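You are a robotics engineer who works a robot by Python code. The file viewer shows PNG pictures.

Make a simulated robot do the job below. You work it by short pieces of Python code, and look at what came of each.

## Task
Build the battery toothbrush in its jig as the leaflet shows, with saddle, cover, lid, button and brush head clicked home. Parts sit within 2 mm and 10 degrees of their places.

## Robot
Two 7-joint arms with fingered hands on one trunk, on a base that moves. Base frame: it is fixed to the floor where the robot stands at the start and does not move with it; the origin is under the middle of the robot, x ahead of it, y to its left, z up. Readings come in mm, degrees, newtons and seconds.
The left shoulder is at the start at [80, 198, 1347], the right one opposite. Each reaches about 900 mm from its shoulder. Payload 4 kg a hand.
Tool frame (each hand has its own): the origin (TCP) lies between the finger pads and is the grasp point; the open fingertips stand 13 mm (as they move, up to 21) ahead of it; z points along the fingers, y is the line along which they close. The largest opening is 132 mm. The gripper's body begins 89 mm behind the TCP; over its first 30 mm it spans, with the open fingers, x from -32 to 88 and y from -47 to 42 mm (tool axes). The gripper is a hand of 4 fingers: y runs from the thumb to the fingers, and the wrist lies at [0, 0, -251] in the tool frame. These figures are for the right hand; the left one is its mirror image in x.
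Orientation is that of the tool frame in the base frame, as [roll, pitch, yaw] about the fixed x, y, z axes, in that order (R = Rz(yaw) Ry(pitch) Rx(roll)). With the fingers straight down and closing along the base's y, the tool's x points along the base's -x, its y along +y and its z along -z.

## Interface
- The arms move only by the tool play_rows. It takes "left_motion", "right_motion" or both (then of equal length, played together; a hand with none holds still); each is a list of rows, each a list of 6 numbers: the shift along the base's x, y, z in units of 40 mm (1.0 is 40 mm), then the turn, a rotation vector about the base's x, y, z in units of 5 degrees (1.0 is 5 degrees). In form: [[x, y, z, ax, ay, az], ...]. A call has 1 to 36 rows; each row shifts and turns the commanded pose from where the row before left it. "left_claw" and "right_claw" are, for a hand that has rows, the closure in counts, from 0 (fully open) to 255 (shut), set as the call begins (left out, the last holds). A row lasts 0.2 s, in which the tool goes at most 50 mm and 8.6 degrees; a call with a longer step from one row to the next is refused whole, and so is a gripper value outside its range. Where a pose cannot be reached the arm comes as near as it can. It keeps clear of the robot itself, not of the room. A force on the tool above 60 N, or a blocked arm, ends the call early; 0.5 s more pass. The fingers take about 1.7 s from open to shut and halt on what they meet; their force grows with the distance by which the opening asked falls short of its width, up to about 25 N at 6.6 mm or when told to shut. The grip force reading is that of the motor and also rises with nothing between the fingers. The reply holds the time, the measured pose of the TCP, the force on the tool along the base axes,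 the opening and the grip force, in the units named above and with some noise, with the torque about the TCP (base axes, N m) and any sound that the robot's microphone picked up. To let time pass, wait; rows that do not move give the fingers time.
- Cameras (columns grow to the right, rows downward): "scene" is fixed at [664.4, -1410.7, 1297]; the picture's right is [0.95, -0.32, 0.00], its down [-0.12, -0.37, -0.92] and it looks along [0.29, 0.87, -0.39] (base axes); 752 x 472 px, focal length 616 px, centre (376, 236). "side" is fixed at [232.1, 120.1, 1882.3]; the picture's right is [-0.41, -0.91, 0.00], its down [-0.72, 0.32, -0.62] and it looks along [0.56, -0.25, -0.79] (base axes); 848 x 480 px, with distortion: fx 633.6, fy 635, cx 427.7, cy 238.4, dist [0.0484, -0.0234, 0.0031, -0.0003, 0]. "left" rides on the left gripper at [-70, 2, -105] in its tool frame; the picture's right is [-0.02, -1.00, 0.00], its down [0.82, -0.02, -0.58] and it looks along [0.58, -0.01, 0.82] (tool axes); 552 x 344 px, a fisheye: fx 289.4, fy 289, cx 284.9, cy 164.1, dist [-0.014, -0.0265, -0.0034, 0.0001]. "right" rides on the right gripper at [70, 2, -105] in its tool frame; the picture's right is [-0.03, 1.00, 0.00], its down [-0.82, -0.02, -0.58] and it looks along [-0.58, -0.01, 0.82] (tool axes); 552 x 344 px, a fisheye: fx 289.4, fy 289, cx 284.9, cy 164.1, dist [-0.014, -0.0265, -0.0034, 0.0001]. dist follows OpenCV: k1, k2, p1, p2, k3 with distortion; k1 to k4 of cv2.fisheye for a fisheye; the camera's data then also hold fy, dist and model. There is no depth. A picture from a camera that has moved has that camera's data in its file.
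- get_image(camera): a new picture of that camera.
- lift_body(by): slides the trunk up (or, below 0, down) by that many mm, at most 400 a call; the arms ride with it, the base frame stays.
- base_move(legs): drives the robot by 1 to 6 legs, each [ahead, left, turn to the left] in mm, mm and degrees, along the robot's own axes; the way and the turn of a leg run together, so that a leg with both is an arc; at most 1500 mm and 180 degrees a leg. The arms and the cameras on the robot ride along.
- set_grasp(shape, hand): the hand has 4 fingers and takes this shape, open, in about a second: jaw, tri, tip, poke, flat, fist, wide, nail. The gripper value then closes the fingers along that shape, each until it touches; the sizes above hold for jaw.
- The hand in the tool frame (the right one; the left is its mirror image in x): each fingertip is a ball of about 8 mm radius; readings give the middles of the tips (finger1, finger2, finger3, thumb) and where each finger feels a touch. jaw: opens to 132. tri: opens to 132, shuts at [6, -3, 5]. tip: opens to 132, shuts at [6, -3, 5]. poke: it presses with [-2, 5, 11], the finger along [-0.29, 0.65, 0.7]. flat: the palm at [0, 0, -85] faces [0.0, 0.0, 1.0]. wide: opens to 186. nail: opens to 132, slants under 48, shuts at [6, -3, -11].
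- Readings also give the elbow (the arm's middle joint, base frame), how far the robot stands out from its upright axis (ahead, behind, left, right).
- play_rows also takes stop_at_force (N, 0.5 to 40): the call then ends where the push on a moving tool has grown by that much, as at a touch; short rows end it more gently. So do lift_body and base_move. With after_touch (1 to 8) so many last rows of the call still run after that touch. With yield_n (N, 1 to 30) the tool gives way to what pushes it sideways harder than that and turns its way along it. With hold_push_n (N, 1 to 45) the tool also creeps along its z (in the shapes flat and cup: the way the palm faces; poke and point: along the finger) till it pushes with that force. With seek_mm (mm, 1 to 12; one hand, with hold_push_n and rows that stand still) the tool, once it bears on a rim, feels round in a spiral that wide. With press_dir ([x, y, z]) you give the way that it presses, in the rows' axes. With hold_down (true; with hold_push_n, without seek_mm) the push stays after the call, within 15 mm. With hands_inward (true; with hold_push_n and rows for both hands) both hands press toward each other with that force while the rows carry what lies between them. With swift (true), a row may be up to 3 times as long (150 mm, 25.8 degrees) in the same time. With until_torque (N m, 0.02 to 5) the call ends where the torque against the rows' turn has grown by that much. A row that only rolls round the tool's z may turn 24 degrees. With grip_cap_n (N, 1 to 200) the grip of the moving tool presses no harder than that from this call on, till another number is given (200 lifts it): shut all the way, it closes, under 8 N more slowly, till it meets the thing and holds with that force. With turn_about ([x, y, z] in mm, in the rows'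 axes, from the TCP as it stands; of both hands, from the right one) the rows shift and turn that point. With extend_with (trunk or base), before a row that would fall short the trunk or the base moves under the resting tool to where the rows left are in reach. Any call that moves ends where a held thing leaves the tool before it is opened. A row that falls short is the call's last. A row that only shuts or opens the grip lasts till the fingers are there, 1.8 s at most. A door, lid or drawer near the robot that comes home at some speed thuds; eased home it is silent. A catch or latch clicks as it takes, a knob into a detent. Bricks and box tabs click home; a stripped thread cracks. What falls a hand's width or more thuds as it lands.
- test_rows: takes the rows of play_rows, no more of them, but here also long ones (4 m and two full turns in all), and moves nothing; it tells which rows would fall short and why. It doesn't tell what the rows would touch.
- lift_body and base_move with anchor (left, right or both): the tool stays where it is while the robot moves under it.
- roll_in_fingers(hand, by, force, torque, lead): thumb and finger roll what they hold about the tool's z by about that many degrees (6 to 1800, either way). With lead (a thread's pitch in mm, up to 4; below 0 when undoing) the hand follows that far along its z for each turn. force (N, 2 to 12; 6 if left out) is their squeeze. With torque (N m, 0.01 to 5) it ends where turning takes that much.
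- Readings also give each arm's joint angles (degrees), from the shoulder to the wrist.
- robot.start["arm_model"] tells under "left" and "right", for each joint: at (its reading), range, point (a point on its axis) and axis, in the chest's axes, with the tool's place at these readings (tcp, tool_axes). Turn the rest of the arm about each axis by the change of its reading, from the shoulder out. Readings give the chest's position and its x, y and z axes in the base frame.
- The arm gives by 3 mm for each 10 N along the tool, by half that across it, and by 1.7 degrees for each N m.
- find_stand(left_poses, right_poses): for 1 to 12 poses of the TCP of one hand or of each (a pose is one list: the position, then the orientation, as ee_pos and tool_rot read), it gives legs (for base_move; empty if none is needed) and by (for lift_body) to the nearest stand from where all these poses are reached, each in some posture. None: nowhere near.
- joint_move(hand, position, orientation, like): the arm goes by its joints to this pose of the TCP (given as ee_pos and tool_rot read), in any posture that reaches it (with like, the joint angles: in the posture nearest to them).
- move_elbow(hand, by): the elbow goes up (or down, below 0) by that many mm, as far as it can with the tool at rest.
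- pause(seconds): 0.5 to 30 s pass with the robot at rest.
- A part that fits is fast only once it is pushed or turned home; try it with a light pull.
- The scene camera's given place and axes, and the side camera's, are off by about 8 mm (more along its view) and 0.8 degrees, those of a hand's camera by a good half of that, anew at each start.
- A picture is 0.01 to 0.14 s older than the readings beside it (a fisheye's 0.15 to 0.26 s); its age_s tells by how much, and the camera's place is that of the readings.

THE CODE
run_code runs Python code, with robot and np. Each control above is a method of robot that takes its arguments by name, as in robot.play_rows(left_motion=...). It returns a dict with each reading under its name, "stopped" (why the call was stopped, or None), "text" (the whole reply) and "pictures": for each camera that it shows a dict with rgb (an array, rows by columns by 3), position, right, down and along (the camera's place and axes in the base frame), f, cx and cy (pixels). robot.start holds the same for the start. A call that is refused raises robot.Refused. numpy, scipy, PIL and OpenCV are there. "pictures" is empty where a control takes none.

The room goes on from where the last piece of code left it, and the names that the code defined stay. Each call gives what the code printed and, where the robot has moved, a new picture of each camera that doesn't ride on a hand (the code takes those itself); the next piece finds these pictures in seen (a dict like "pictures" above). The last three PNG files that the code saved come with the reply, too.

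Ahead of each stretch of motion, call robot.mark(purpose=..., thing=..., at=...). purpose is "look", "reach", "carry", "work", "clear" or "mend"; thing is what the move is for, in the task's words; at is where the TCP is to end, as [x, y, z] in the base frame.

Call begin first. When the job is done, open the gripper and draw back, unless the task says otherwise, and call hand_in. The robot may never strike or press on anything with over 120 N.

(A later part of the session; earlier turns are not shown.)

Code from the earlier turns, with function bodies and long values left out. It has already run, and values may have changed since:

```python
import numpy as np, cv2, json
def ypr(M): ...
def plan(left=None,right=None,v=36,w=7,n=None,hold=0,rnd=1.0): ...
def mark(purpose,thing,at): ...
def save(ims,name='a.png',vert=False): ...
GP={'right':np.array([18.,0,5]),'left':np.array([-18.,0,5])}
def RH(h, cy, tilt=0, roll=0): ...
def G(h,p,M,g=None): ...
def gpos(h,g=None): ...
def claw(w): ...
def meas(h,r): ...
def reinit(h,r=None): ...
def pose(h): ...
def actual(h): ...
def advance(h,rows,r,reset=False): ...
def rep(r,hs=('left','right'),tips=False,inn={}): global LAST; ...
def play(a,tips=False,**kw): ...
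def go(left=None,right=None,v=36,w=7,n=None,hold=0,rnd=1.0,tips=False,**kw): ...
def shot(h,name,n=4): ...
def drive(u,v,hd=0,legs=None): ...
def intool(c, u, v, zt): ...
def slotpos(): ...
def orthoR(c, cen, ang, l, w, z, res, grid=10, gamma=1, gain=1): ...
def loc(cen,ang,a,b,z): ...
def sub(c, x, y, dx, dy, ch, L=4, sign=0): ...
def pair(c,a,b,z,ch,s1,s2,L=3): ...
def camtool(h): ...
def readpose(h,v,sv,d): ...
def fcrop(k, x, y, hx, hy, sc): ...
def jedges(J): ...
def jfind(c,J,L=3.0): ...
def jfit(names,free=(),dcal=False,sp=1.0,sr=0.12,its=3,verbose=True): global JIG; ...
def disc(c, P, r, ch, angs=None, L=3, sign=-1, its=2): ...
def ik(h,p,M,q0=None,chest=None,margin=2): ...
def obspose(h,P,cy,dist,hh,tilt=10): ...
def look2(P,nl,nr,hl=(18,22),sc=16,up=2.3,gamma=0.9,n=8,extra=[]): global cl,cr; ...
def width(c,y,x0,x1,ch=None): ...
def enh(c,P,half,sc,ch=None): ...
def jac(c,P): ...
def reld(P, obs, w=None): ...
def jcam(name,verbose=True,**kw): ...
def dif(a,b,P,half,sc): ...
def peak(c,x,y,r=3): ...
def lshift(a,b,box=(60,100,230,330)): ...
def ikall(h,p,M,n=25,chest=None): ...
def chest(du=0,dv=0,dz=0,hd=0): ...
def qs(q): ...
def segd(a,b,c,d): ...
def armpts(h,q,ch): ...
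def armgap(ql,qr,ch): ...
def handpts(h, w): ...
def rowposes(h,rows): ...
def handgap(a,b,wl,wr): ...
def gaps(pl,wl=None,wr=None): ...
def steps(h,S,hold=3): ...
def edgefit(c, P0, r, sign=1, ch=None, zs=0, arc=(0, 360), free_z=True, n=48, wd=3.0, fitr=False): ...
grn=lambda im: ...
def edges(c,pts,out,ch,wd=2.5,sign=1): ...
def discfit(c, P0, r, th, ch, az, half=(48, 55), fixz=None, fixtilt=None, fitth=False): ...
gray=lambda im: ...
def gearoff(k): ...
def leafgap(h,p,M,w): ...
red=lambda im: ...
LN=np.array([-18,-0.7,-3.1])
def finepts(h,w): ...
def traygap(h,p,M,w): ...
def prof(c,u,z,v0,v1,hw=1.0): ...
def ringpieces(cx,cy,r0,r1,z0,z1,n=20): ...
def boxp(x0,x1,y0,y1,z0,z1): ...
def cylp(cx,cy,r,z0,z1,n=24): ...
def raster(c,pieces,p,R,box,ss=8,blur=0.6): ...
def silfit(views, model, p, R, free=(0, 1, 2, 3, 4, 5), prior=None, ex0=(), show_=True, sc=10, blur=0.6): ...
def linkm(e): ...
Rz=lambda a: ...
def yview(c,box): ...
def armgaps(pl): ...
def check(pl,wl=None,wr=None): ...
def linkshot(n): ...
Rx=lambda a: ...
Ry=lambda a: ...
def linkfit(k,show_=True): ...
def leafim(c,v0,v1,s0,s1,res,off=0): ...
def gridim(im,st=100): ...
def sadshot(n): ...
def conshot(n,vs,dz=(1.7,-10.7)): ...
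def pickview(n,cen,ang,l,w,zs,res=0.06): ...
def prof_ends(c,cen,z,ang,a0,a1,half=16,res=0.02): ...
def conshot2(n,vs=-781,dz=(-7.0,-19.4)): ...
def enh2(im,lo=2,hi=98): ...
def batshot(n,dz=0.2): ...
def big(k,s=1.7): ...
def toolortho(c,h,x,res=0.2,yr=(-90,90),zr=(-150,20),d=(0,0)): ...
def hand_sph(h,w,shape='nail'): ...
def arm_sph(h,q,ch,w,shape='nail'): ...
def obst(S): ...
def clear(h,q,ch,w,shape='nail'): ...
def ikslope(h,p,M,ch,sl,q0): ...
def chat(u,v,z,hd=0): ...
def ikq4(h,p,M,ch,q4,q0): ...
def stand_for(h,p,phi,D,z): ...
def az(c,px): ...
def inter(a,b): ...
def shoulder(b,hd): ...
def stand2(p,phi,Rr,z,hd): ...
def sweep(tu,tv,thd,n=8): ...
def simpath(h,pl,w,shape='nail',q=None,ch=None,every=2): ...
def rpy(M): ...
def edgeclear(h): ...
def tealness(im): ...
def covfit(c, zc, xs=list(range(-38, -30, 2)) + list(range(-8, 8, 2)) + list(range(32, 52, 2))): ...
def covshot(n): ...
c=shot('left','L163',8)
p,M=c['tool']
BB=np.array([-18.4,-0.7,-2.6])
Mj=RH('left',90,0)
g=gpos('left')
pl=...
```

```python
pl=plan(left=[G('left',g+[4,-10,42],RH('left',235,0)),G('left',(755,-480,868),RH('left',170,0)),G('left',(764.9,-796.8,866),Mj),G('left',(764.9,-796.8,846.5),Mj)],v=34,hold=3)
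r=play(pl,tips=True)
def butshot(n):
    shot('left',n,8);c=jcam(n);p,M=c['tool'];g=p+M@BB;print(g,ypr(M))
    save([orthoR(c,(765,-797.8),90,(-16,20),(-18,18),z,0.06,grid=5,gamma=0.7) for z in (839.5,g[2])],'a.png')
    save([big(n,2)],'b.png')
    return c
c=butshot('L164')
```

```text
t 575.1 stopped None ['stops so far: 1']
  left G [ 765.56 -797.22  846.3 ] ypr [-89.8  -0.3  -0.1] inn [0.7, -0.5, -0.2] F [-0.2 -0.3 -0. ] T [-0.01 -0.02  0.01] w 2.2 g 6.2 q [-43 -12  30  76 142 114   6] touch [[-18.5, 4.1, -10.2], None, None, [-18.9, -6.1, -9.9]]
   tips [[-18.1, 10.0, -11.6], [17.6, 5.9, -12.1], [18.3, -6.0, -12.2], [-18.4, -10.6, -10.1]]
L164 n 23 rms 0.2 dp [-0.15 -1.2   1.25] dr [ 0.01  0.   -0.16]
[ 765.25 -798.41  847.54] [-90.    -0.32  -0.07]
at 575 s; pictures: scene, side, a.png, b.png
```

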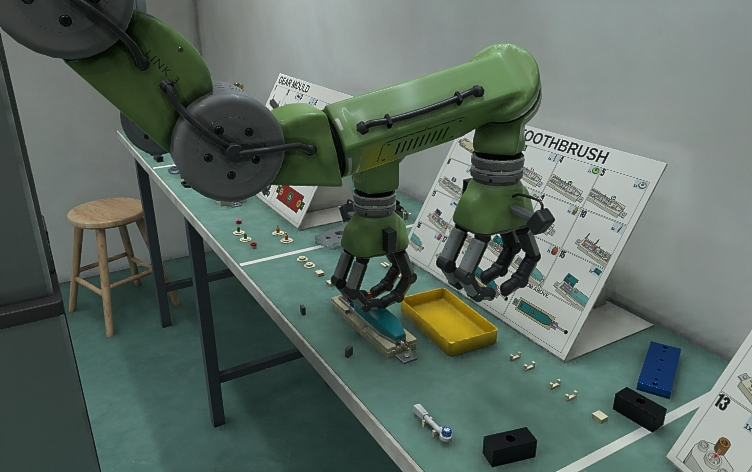

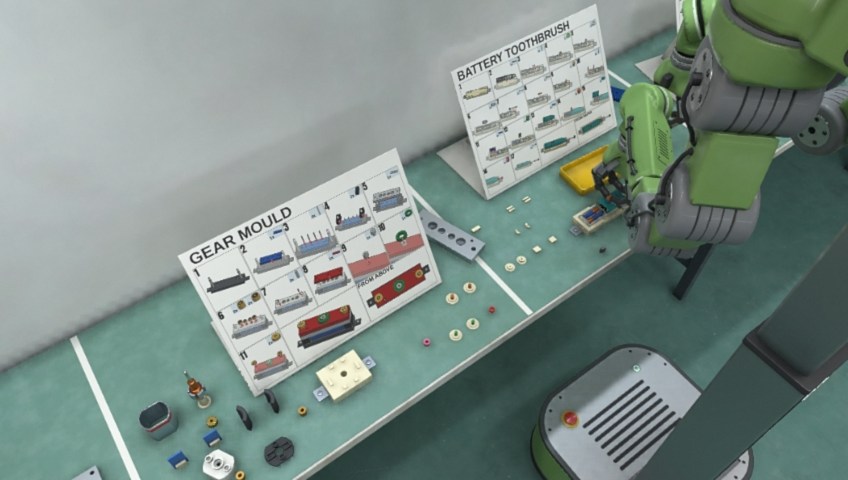

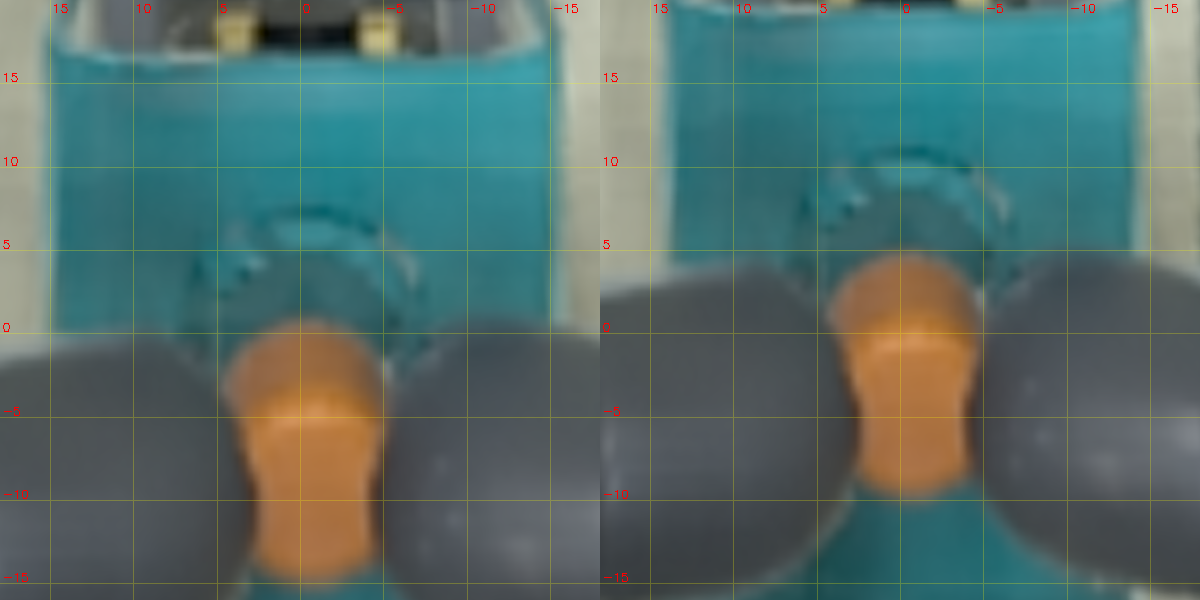

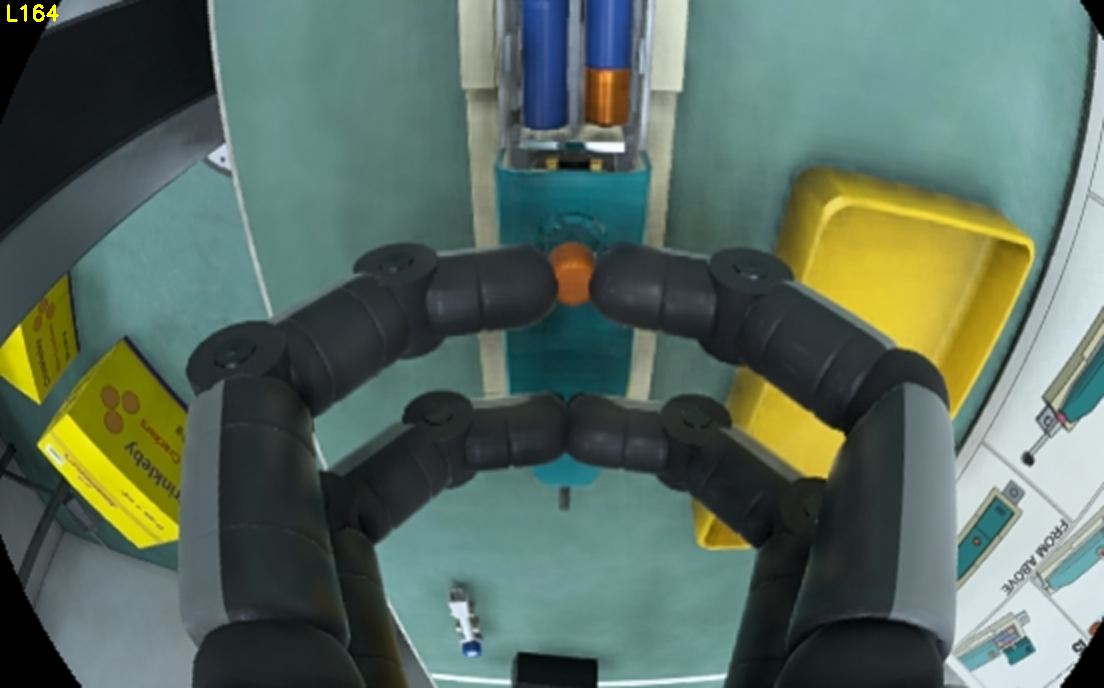

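```python
r=play(steps('left',[[0,0,-3],[0,0,-2],[0,0,-1.2]],hold=3),stop_at_force=1.5)
c=butshot('L165')
```

```text
t 576.5 stopped stopped in row 4 (left hand): the force on the tool changed by as much as was asked; the commanded pose now lies on the row's line, as far along as the tool got ['stops so far: 1', "stopped in row 4 (left hand): the force on the tool changed by as much as was asked; the commanded pose now lies on the row's line, as far along as the tool got"]
  left G [ 765.98 -798.53  841.05] ypr [-89.8  -0.3  -0.1] inn ([0.4, -1.3, 1.0], 'reset') F [-0.9 -0.3  0.2] T [ 0.    0.   -0.02] w 2.2 g 6.5 q [-43 -11  29  75 143 113   6] touch [[-17.9, 4.0, -10.2], None, None, [-18.9, -6.6, -10.4]]
L165 n 35 rms 0.17 dp [-0.16  0.86  1.06] dr [ 0.13  0.06 -0.15]
[ 765.58 -797.45  841.98] [-89.98  -0.39   0.03]
at 577 s; pictures: scene, side, a.png, b.png
```

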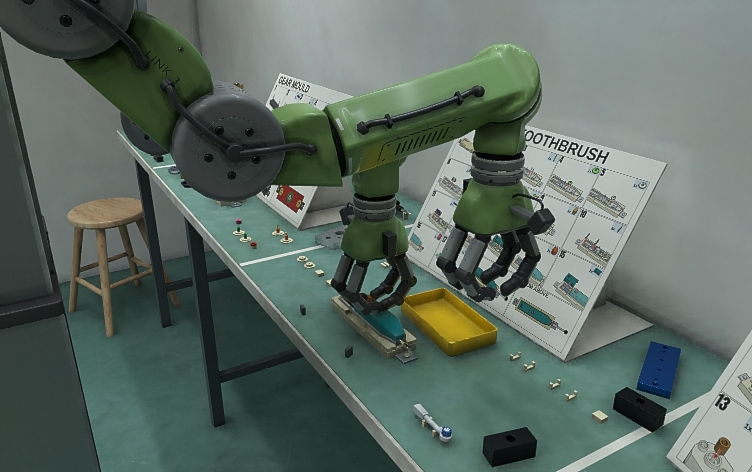

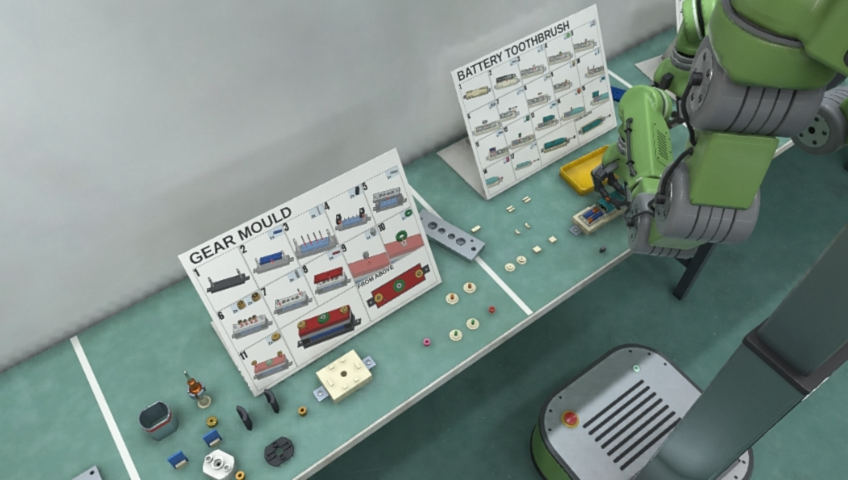

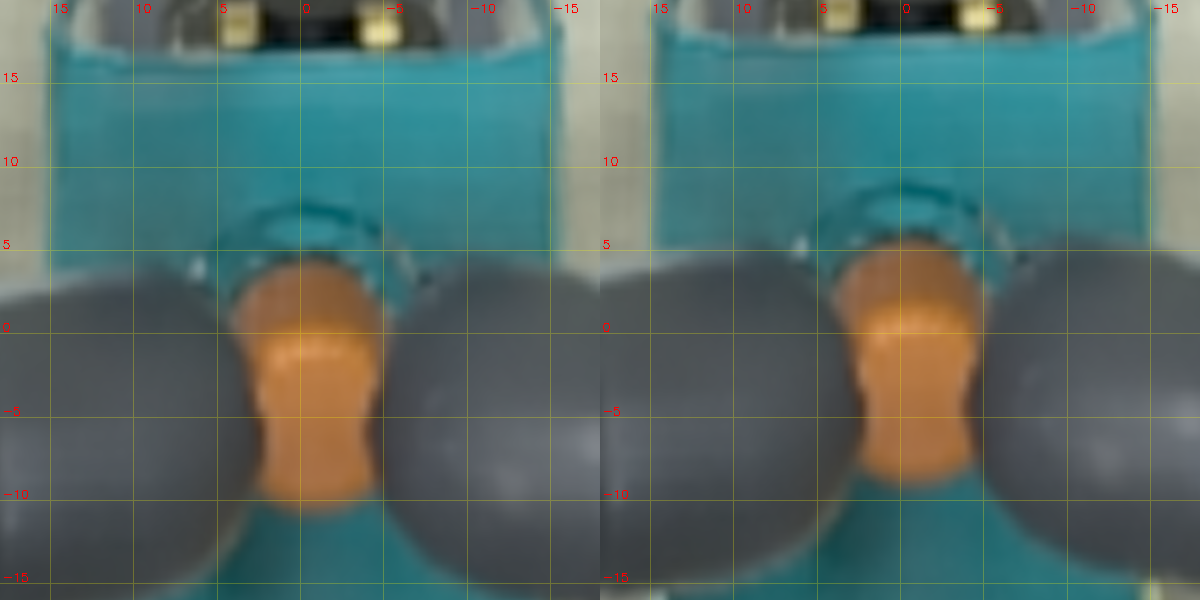

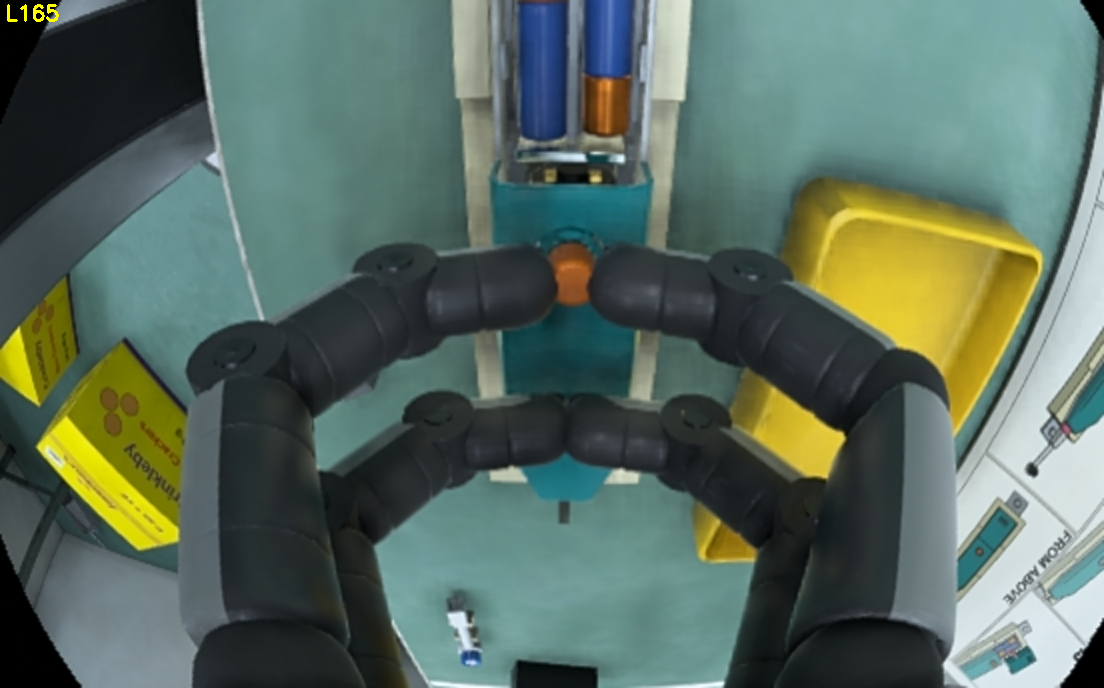

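```python
r=play(steps('left',[[-0.1,0,-0.8],[0,0,-0.8],[0,0,-0.8],[0,0,-0.8],[0,0,-0.8]],hold=3),stop_at_force=3,tips=True)
c=butshot('L166')
```

```text
t 577.6 stopped stopped in row 3 (left hand): the force on the tool changed by as much as was asked; the commanded pose now lies on the row's line, as far along as the tool got ['stops so far: 1', "stopped in row 3 (left hand): the force on the tool changed by as much as was asked; the commanded pose now lies on the row's line, as far along as the tool got"]
  left G [ 766.34 -798.63  841.37] ypr [-89.8  -0.3  -0.1] inn ([0.7, -0.2, 3.8], 'reset') F [-1.4  0.7  1.8] T [ 0.02 -0.01 -0.01] w 2.3 g 5.7 q [-43 -11  29  75 143 113   6] touch [[-18.4, 3.4, -10.3], None, None, [-18.0, -5.5, -8.4]]
   tips [[-18.4, 10.3, -10.1], [17.6, 5.9, -12.1], [18.3, -6.0, -12.2], [-18.7, -10.7, -11.4]]
L166 n 37 rms 0.23 dp [-0.52  0.84  0.17] dr [ 0.12 -0.15 -0.17]
[ 765.91 -797.58  841.42] [-89.99  -0.16   0.01]
at 578 s; pictures: scene, side, a.png, b.png
```

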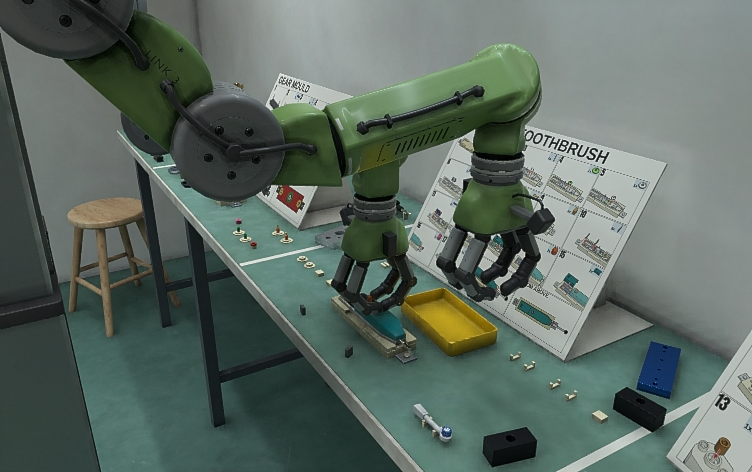

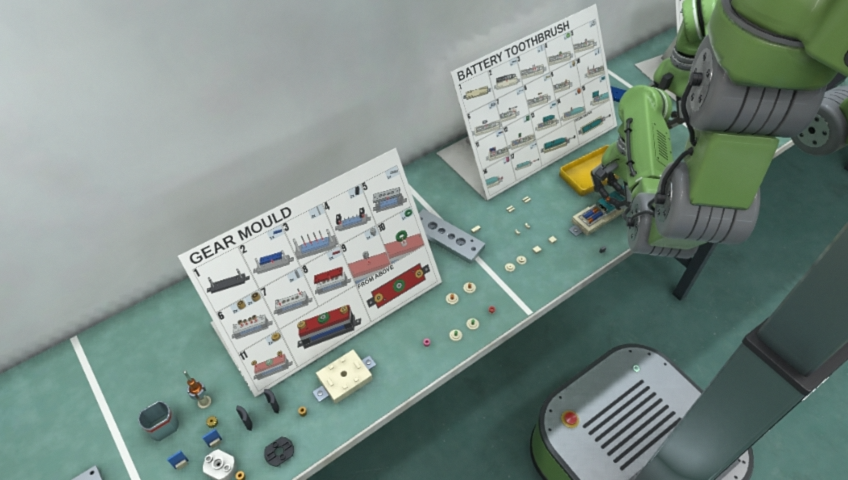

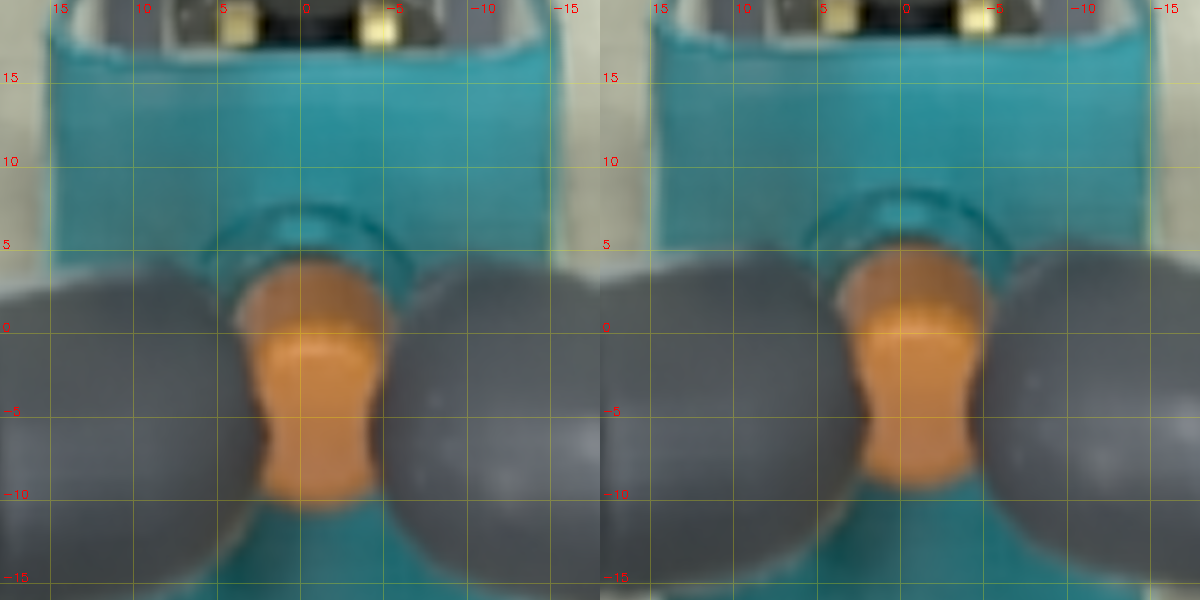

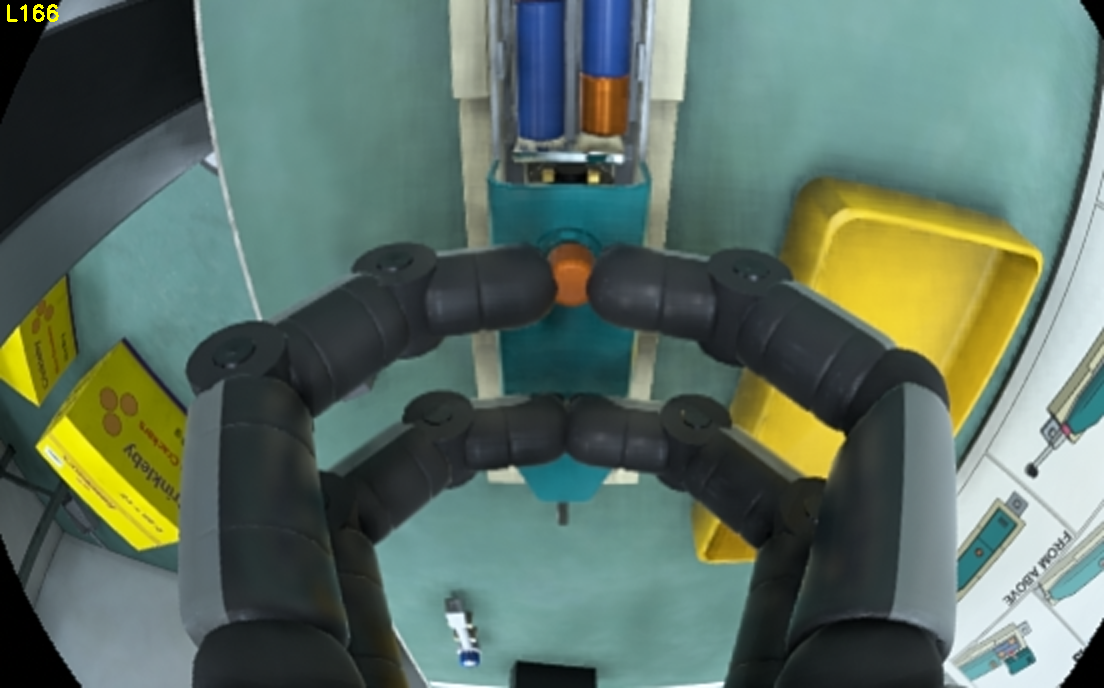

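```python
r=play(steps('left',[[-0.5,0,-0.2],[-0.3,0,-0.3]],hold=3),stop_at_force=3,tips=True)
c=butshot('L167')
```

```text
t 578.8 stopped None ['stops so far: 1']
  left G [ 765.84 -798.78  840.84] ypr [-89.8  -0.3  -0.1] inn [-0.3, 0.2, 0.1] F [ 0.6 -0.3  1.7] T [ 0.    0.01 -0.01] w 2.3 g 6.7 q [-43 -11  29  75 143 113   6] touch [[-18.6, 3.1, -10.2], None, None, [-18.0, -5.4, -9.8]]
   tips [[-17.4, 10.0, -11.0], [17.6, 5.9, -12.1], [18.3, -6.0, -12.2], [-18.7, -10.7, -11.4]]
L167 n 39 rms 0.36 dp [-0.37  1.44  0.63] dr [ 0.08 -0.08 -0.21]
[ 765.39 -797.2   841.39] [-90.03  -0.23  -0.03]
at 579 s; pictures: scene, side, a.png, b.png
```

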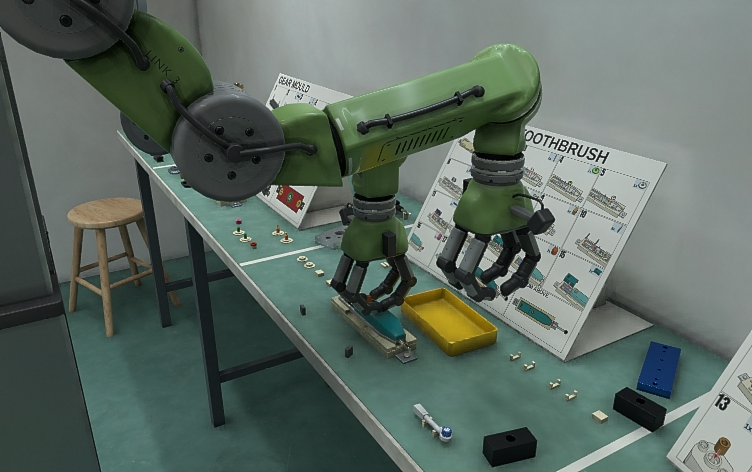

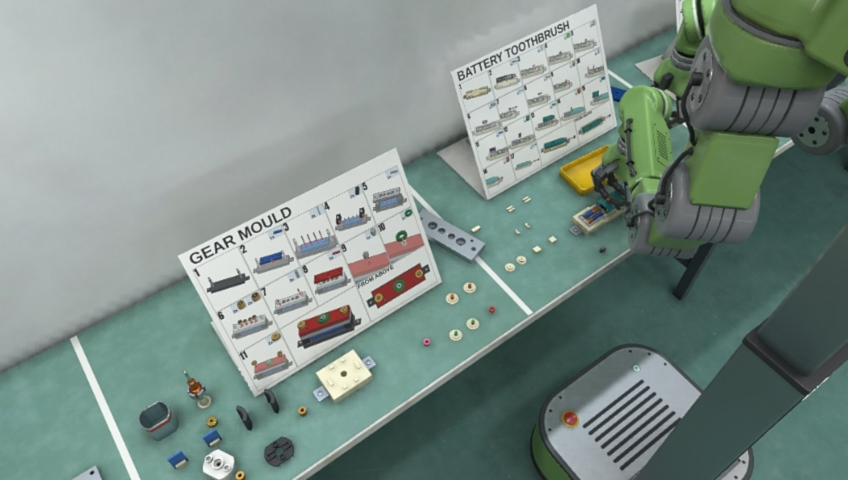

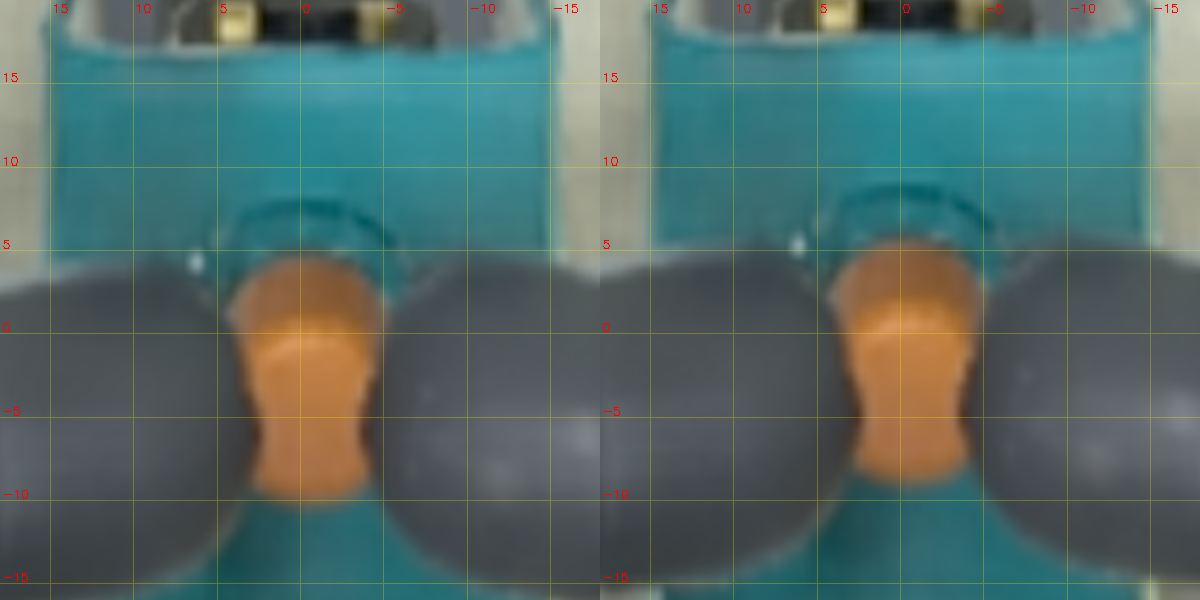

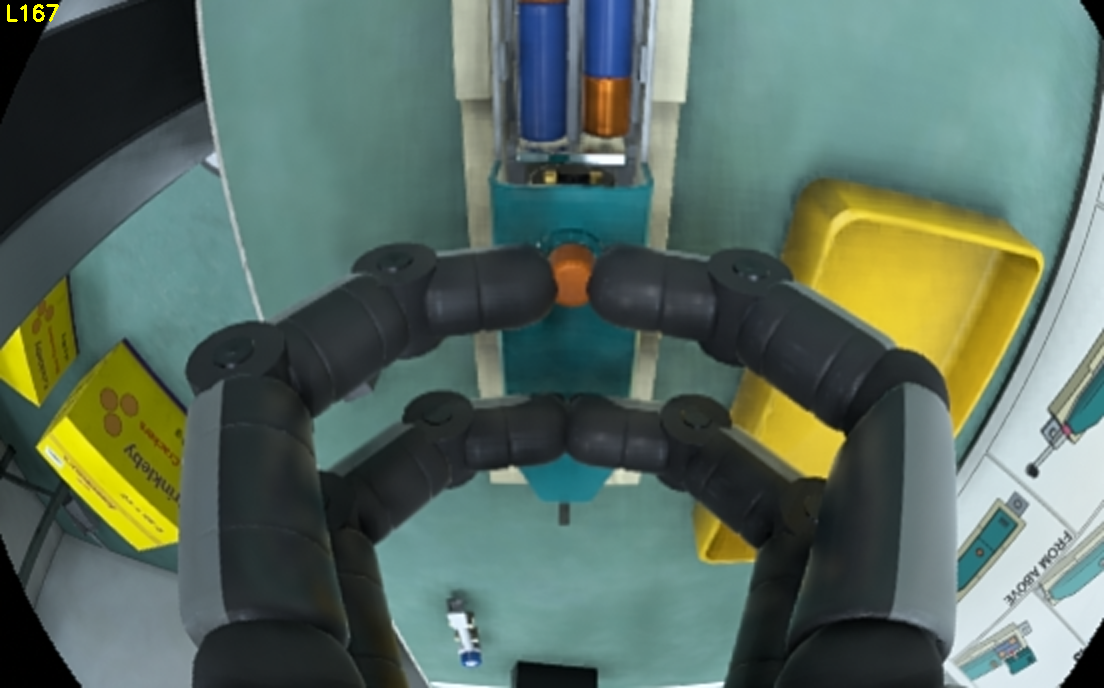

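```python
r=play(steps('left',[],hold=3),left_claw=claw(13),tips=True)
c=butshot('L168')
```

```text
t 580.4 stopped None ['stops so far: 1']
  left G [ 765.74 -798.73  840.33] ypr [-89.8  -0.3  -0.1] inn [-1.7, -0.8, -1.0] F [ 0.4 -0.3  1. ] T [ 0.01  0.01 -0.01] w 13.0 g 0.1 q [-44 -11  29  75 143 113   7] touch None
   tips [[-17.5, 13.8, -11.5], [17.4, 14.0, -11.3], [18.0, -13.6, -10.6], [-19.3, -15.1, -10.2]]
L168 n 36 rms 0.2 dp [-1.21  0.76  0.43] dr [ 0.1   0.04 -0.16]
[ 764.31 -797.79  840.66] [-89.98  -0.35  -0.01]
at 580 s; pictures: scene, side, a.png, b.png
```

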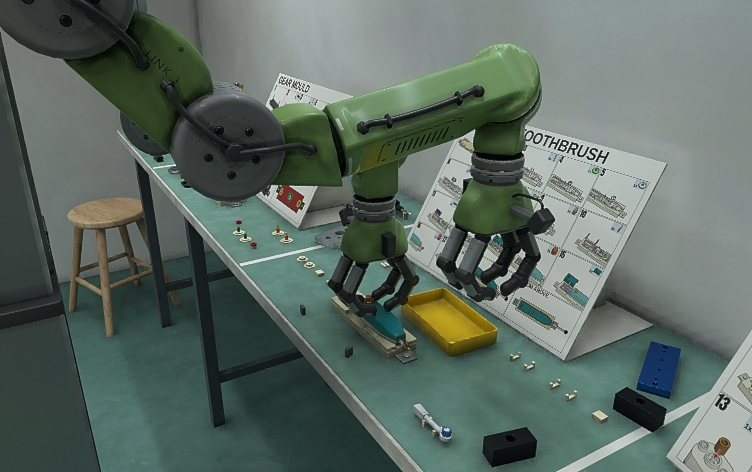

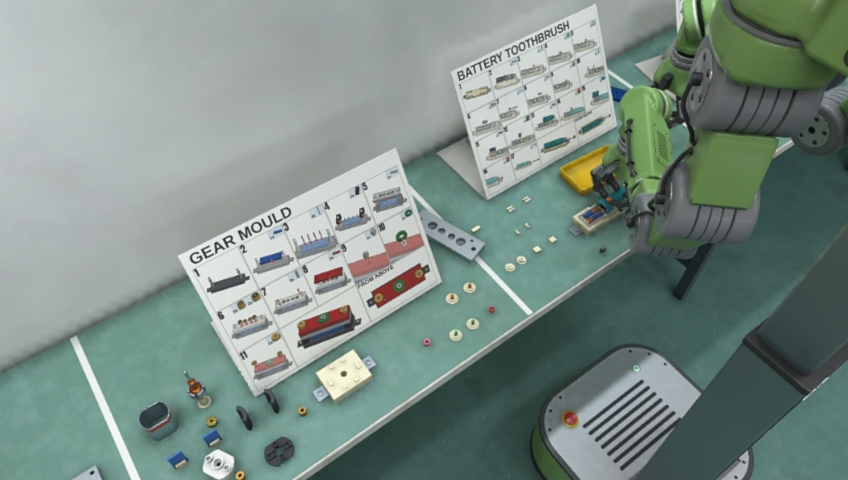

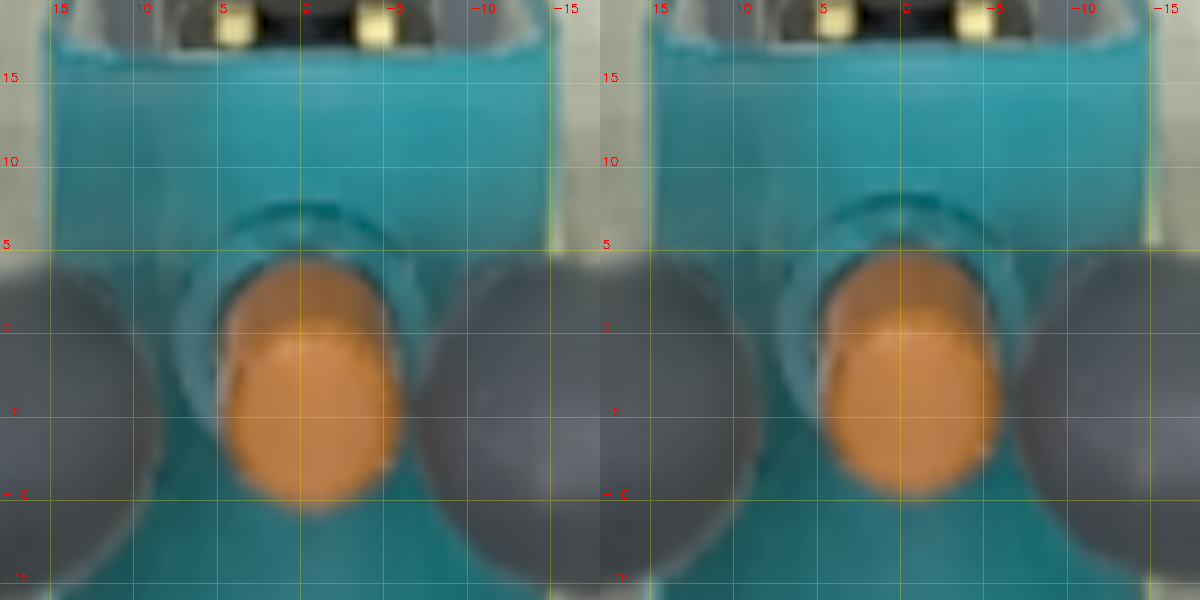

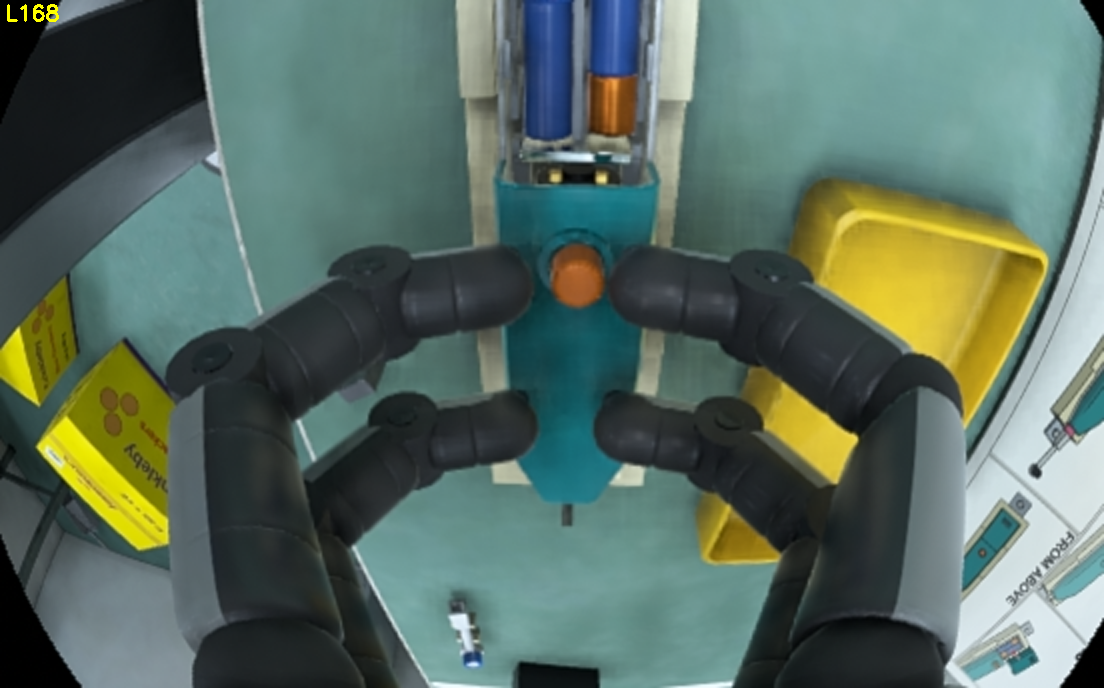

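```python
mark('work','button',(765.3,-816,843))
r=play(steps('left',[[0.3,0,5],[0.3,0,6.5]],hold=0))
r=play(steps('left',[],hold=3),left_claw=255,grip_cap_n=10,tips=True)
c=butshot('L169')
```

```text
t 581.2 stopped None ['stops so far: 1']
  left G [ 766.22 -798.54  852.03] ypr [-89.8  -0.3  -0.2] inn [-0.2, 0.3, 0.4] F [-0.   0.3  1.2] T [-0.03 -0.01  0.02] w 13.0 g 0.1 q [-43 -12  30  76 142 116   5] touch None
t 582.5 stopped None ['stops so far: 1']
  left G [ 766.22 -798.54  852.03] ypr [-89.8  -0.3  -0.2] inn [-0.2, 0.3, -0.1] F [-0.2  0.4 -0.2] T [ 0.    0.02 -0.03] w 0.1 g 9.6 q [-43 -12  30  76 142 116   5] touch None
   tips [[-18.0, 5.3, -10.2], [17.7, 5.9, -10.8], [17.9, -4.5, -11.5], [-19.5, -6.5, -12.2]]
L169 n 25 rms 0.22 dp [-0.13  1.19  1.01] dr [ 0.04  0.01 -0.17]
[ 765.91 -797.29  853.  ] [-90.    -0.29  -0.15]
at 583 s; pictures: scene, side, a.png, b.png
```

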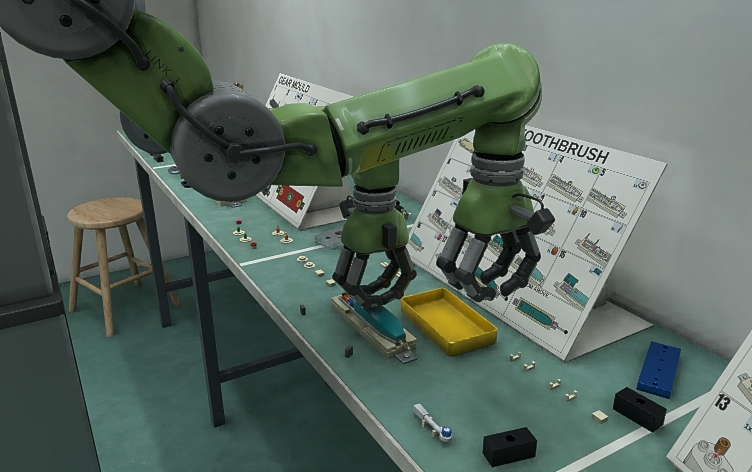

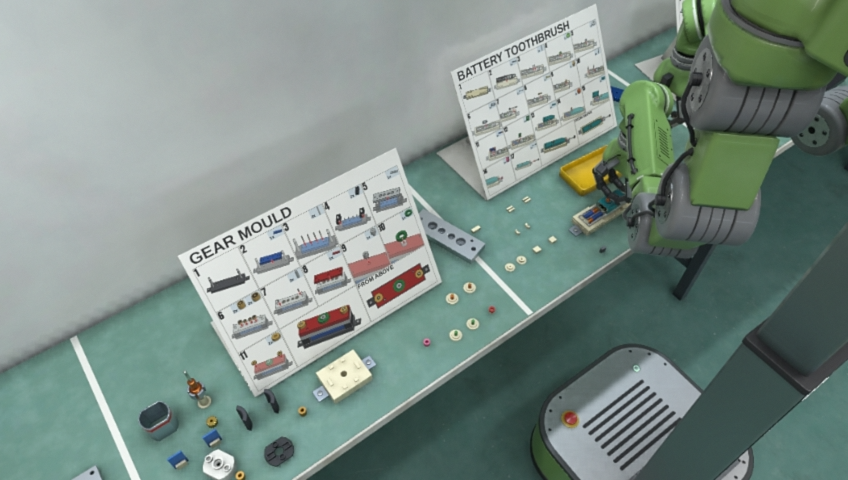

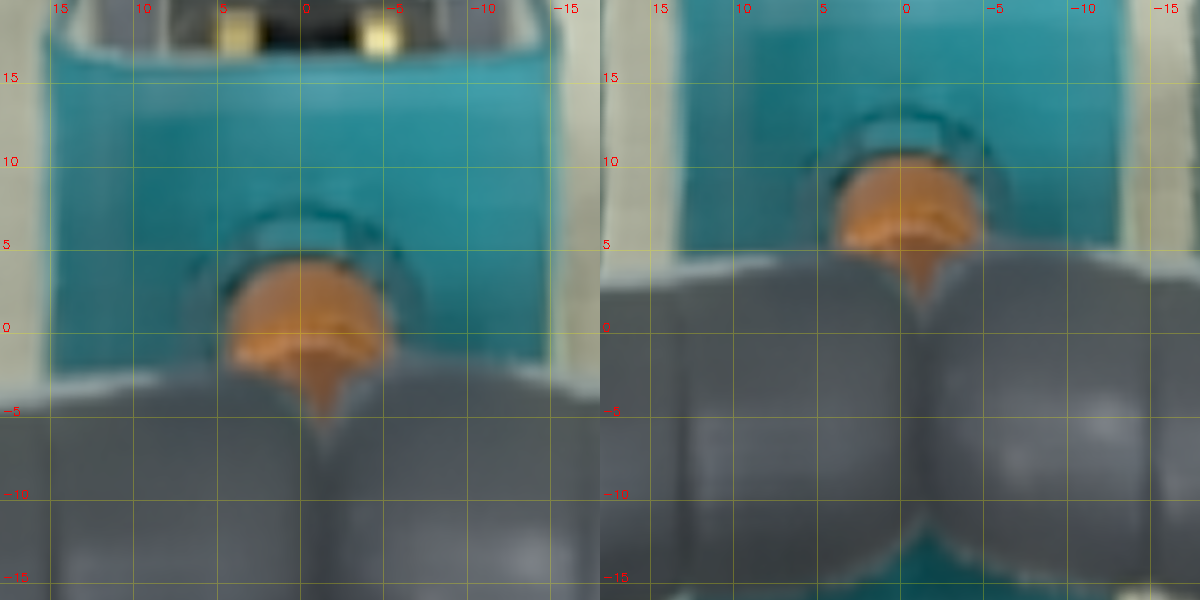

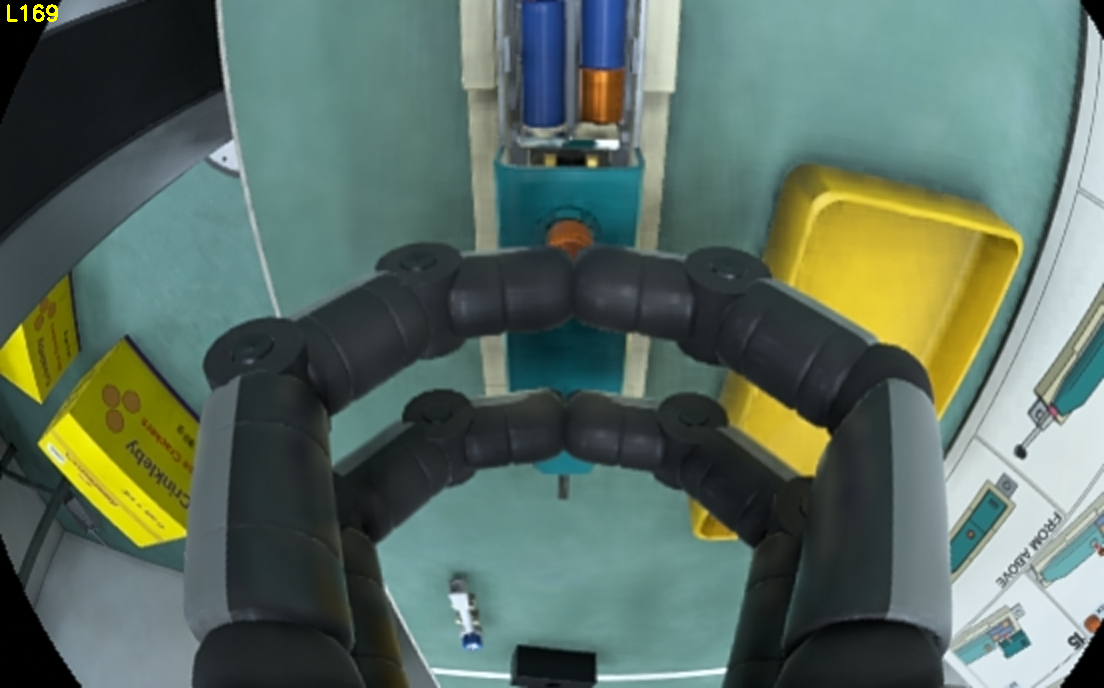

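```python
r=play(steps('left',[[-0.7,0,-2.5],[0,0,-1.5]]+[[0,0,-1]]*6,hold=1),stop_at_force=6,tips=True)
c=butshot('L170')
```

```text
t 584.5 stopped stopped in row 8 (left hand): the force on the tool changed by as much as was asked; the commanded pose now lies on the row's line, as far along as the tool got ['heard: snap', 'stops so far: 1', "stopped in row 8 (left hand): the force on the tool changed by as much as was asked; the commanded pose now lies on the row's line, as far along as the tool got"]
  left G [ 765.17 -799.    846.81] ypr [-89.8  -0.3  -0. ] inn ([-0.4, -0.5, 4.7], 'reset') F [0.3 0.8 0.8] T [ 0.03 -0.03  0.01] w 0.1 g 9.4 q [-43 -12  30  76 142 115   6] touch None
   tips [[-18.4, 5.3, -11.4], [17.7, 5.9, -10.8], [17.9, -4.5, -11.5], [-19.5, -6.5, -12.2]]
L170 n 30 rms 0.2 dp [-0.23  1.06  0.74] dr [ 0.23 -0.07 -0.15]
[ 764.92 -797.54  847.33] [-89.99  -0.23   0.19]
at 585 s; pictures: scene, side, a.png, b.png
```

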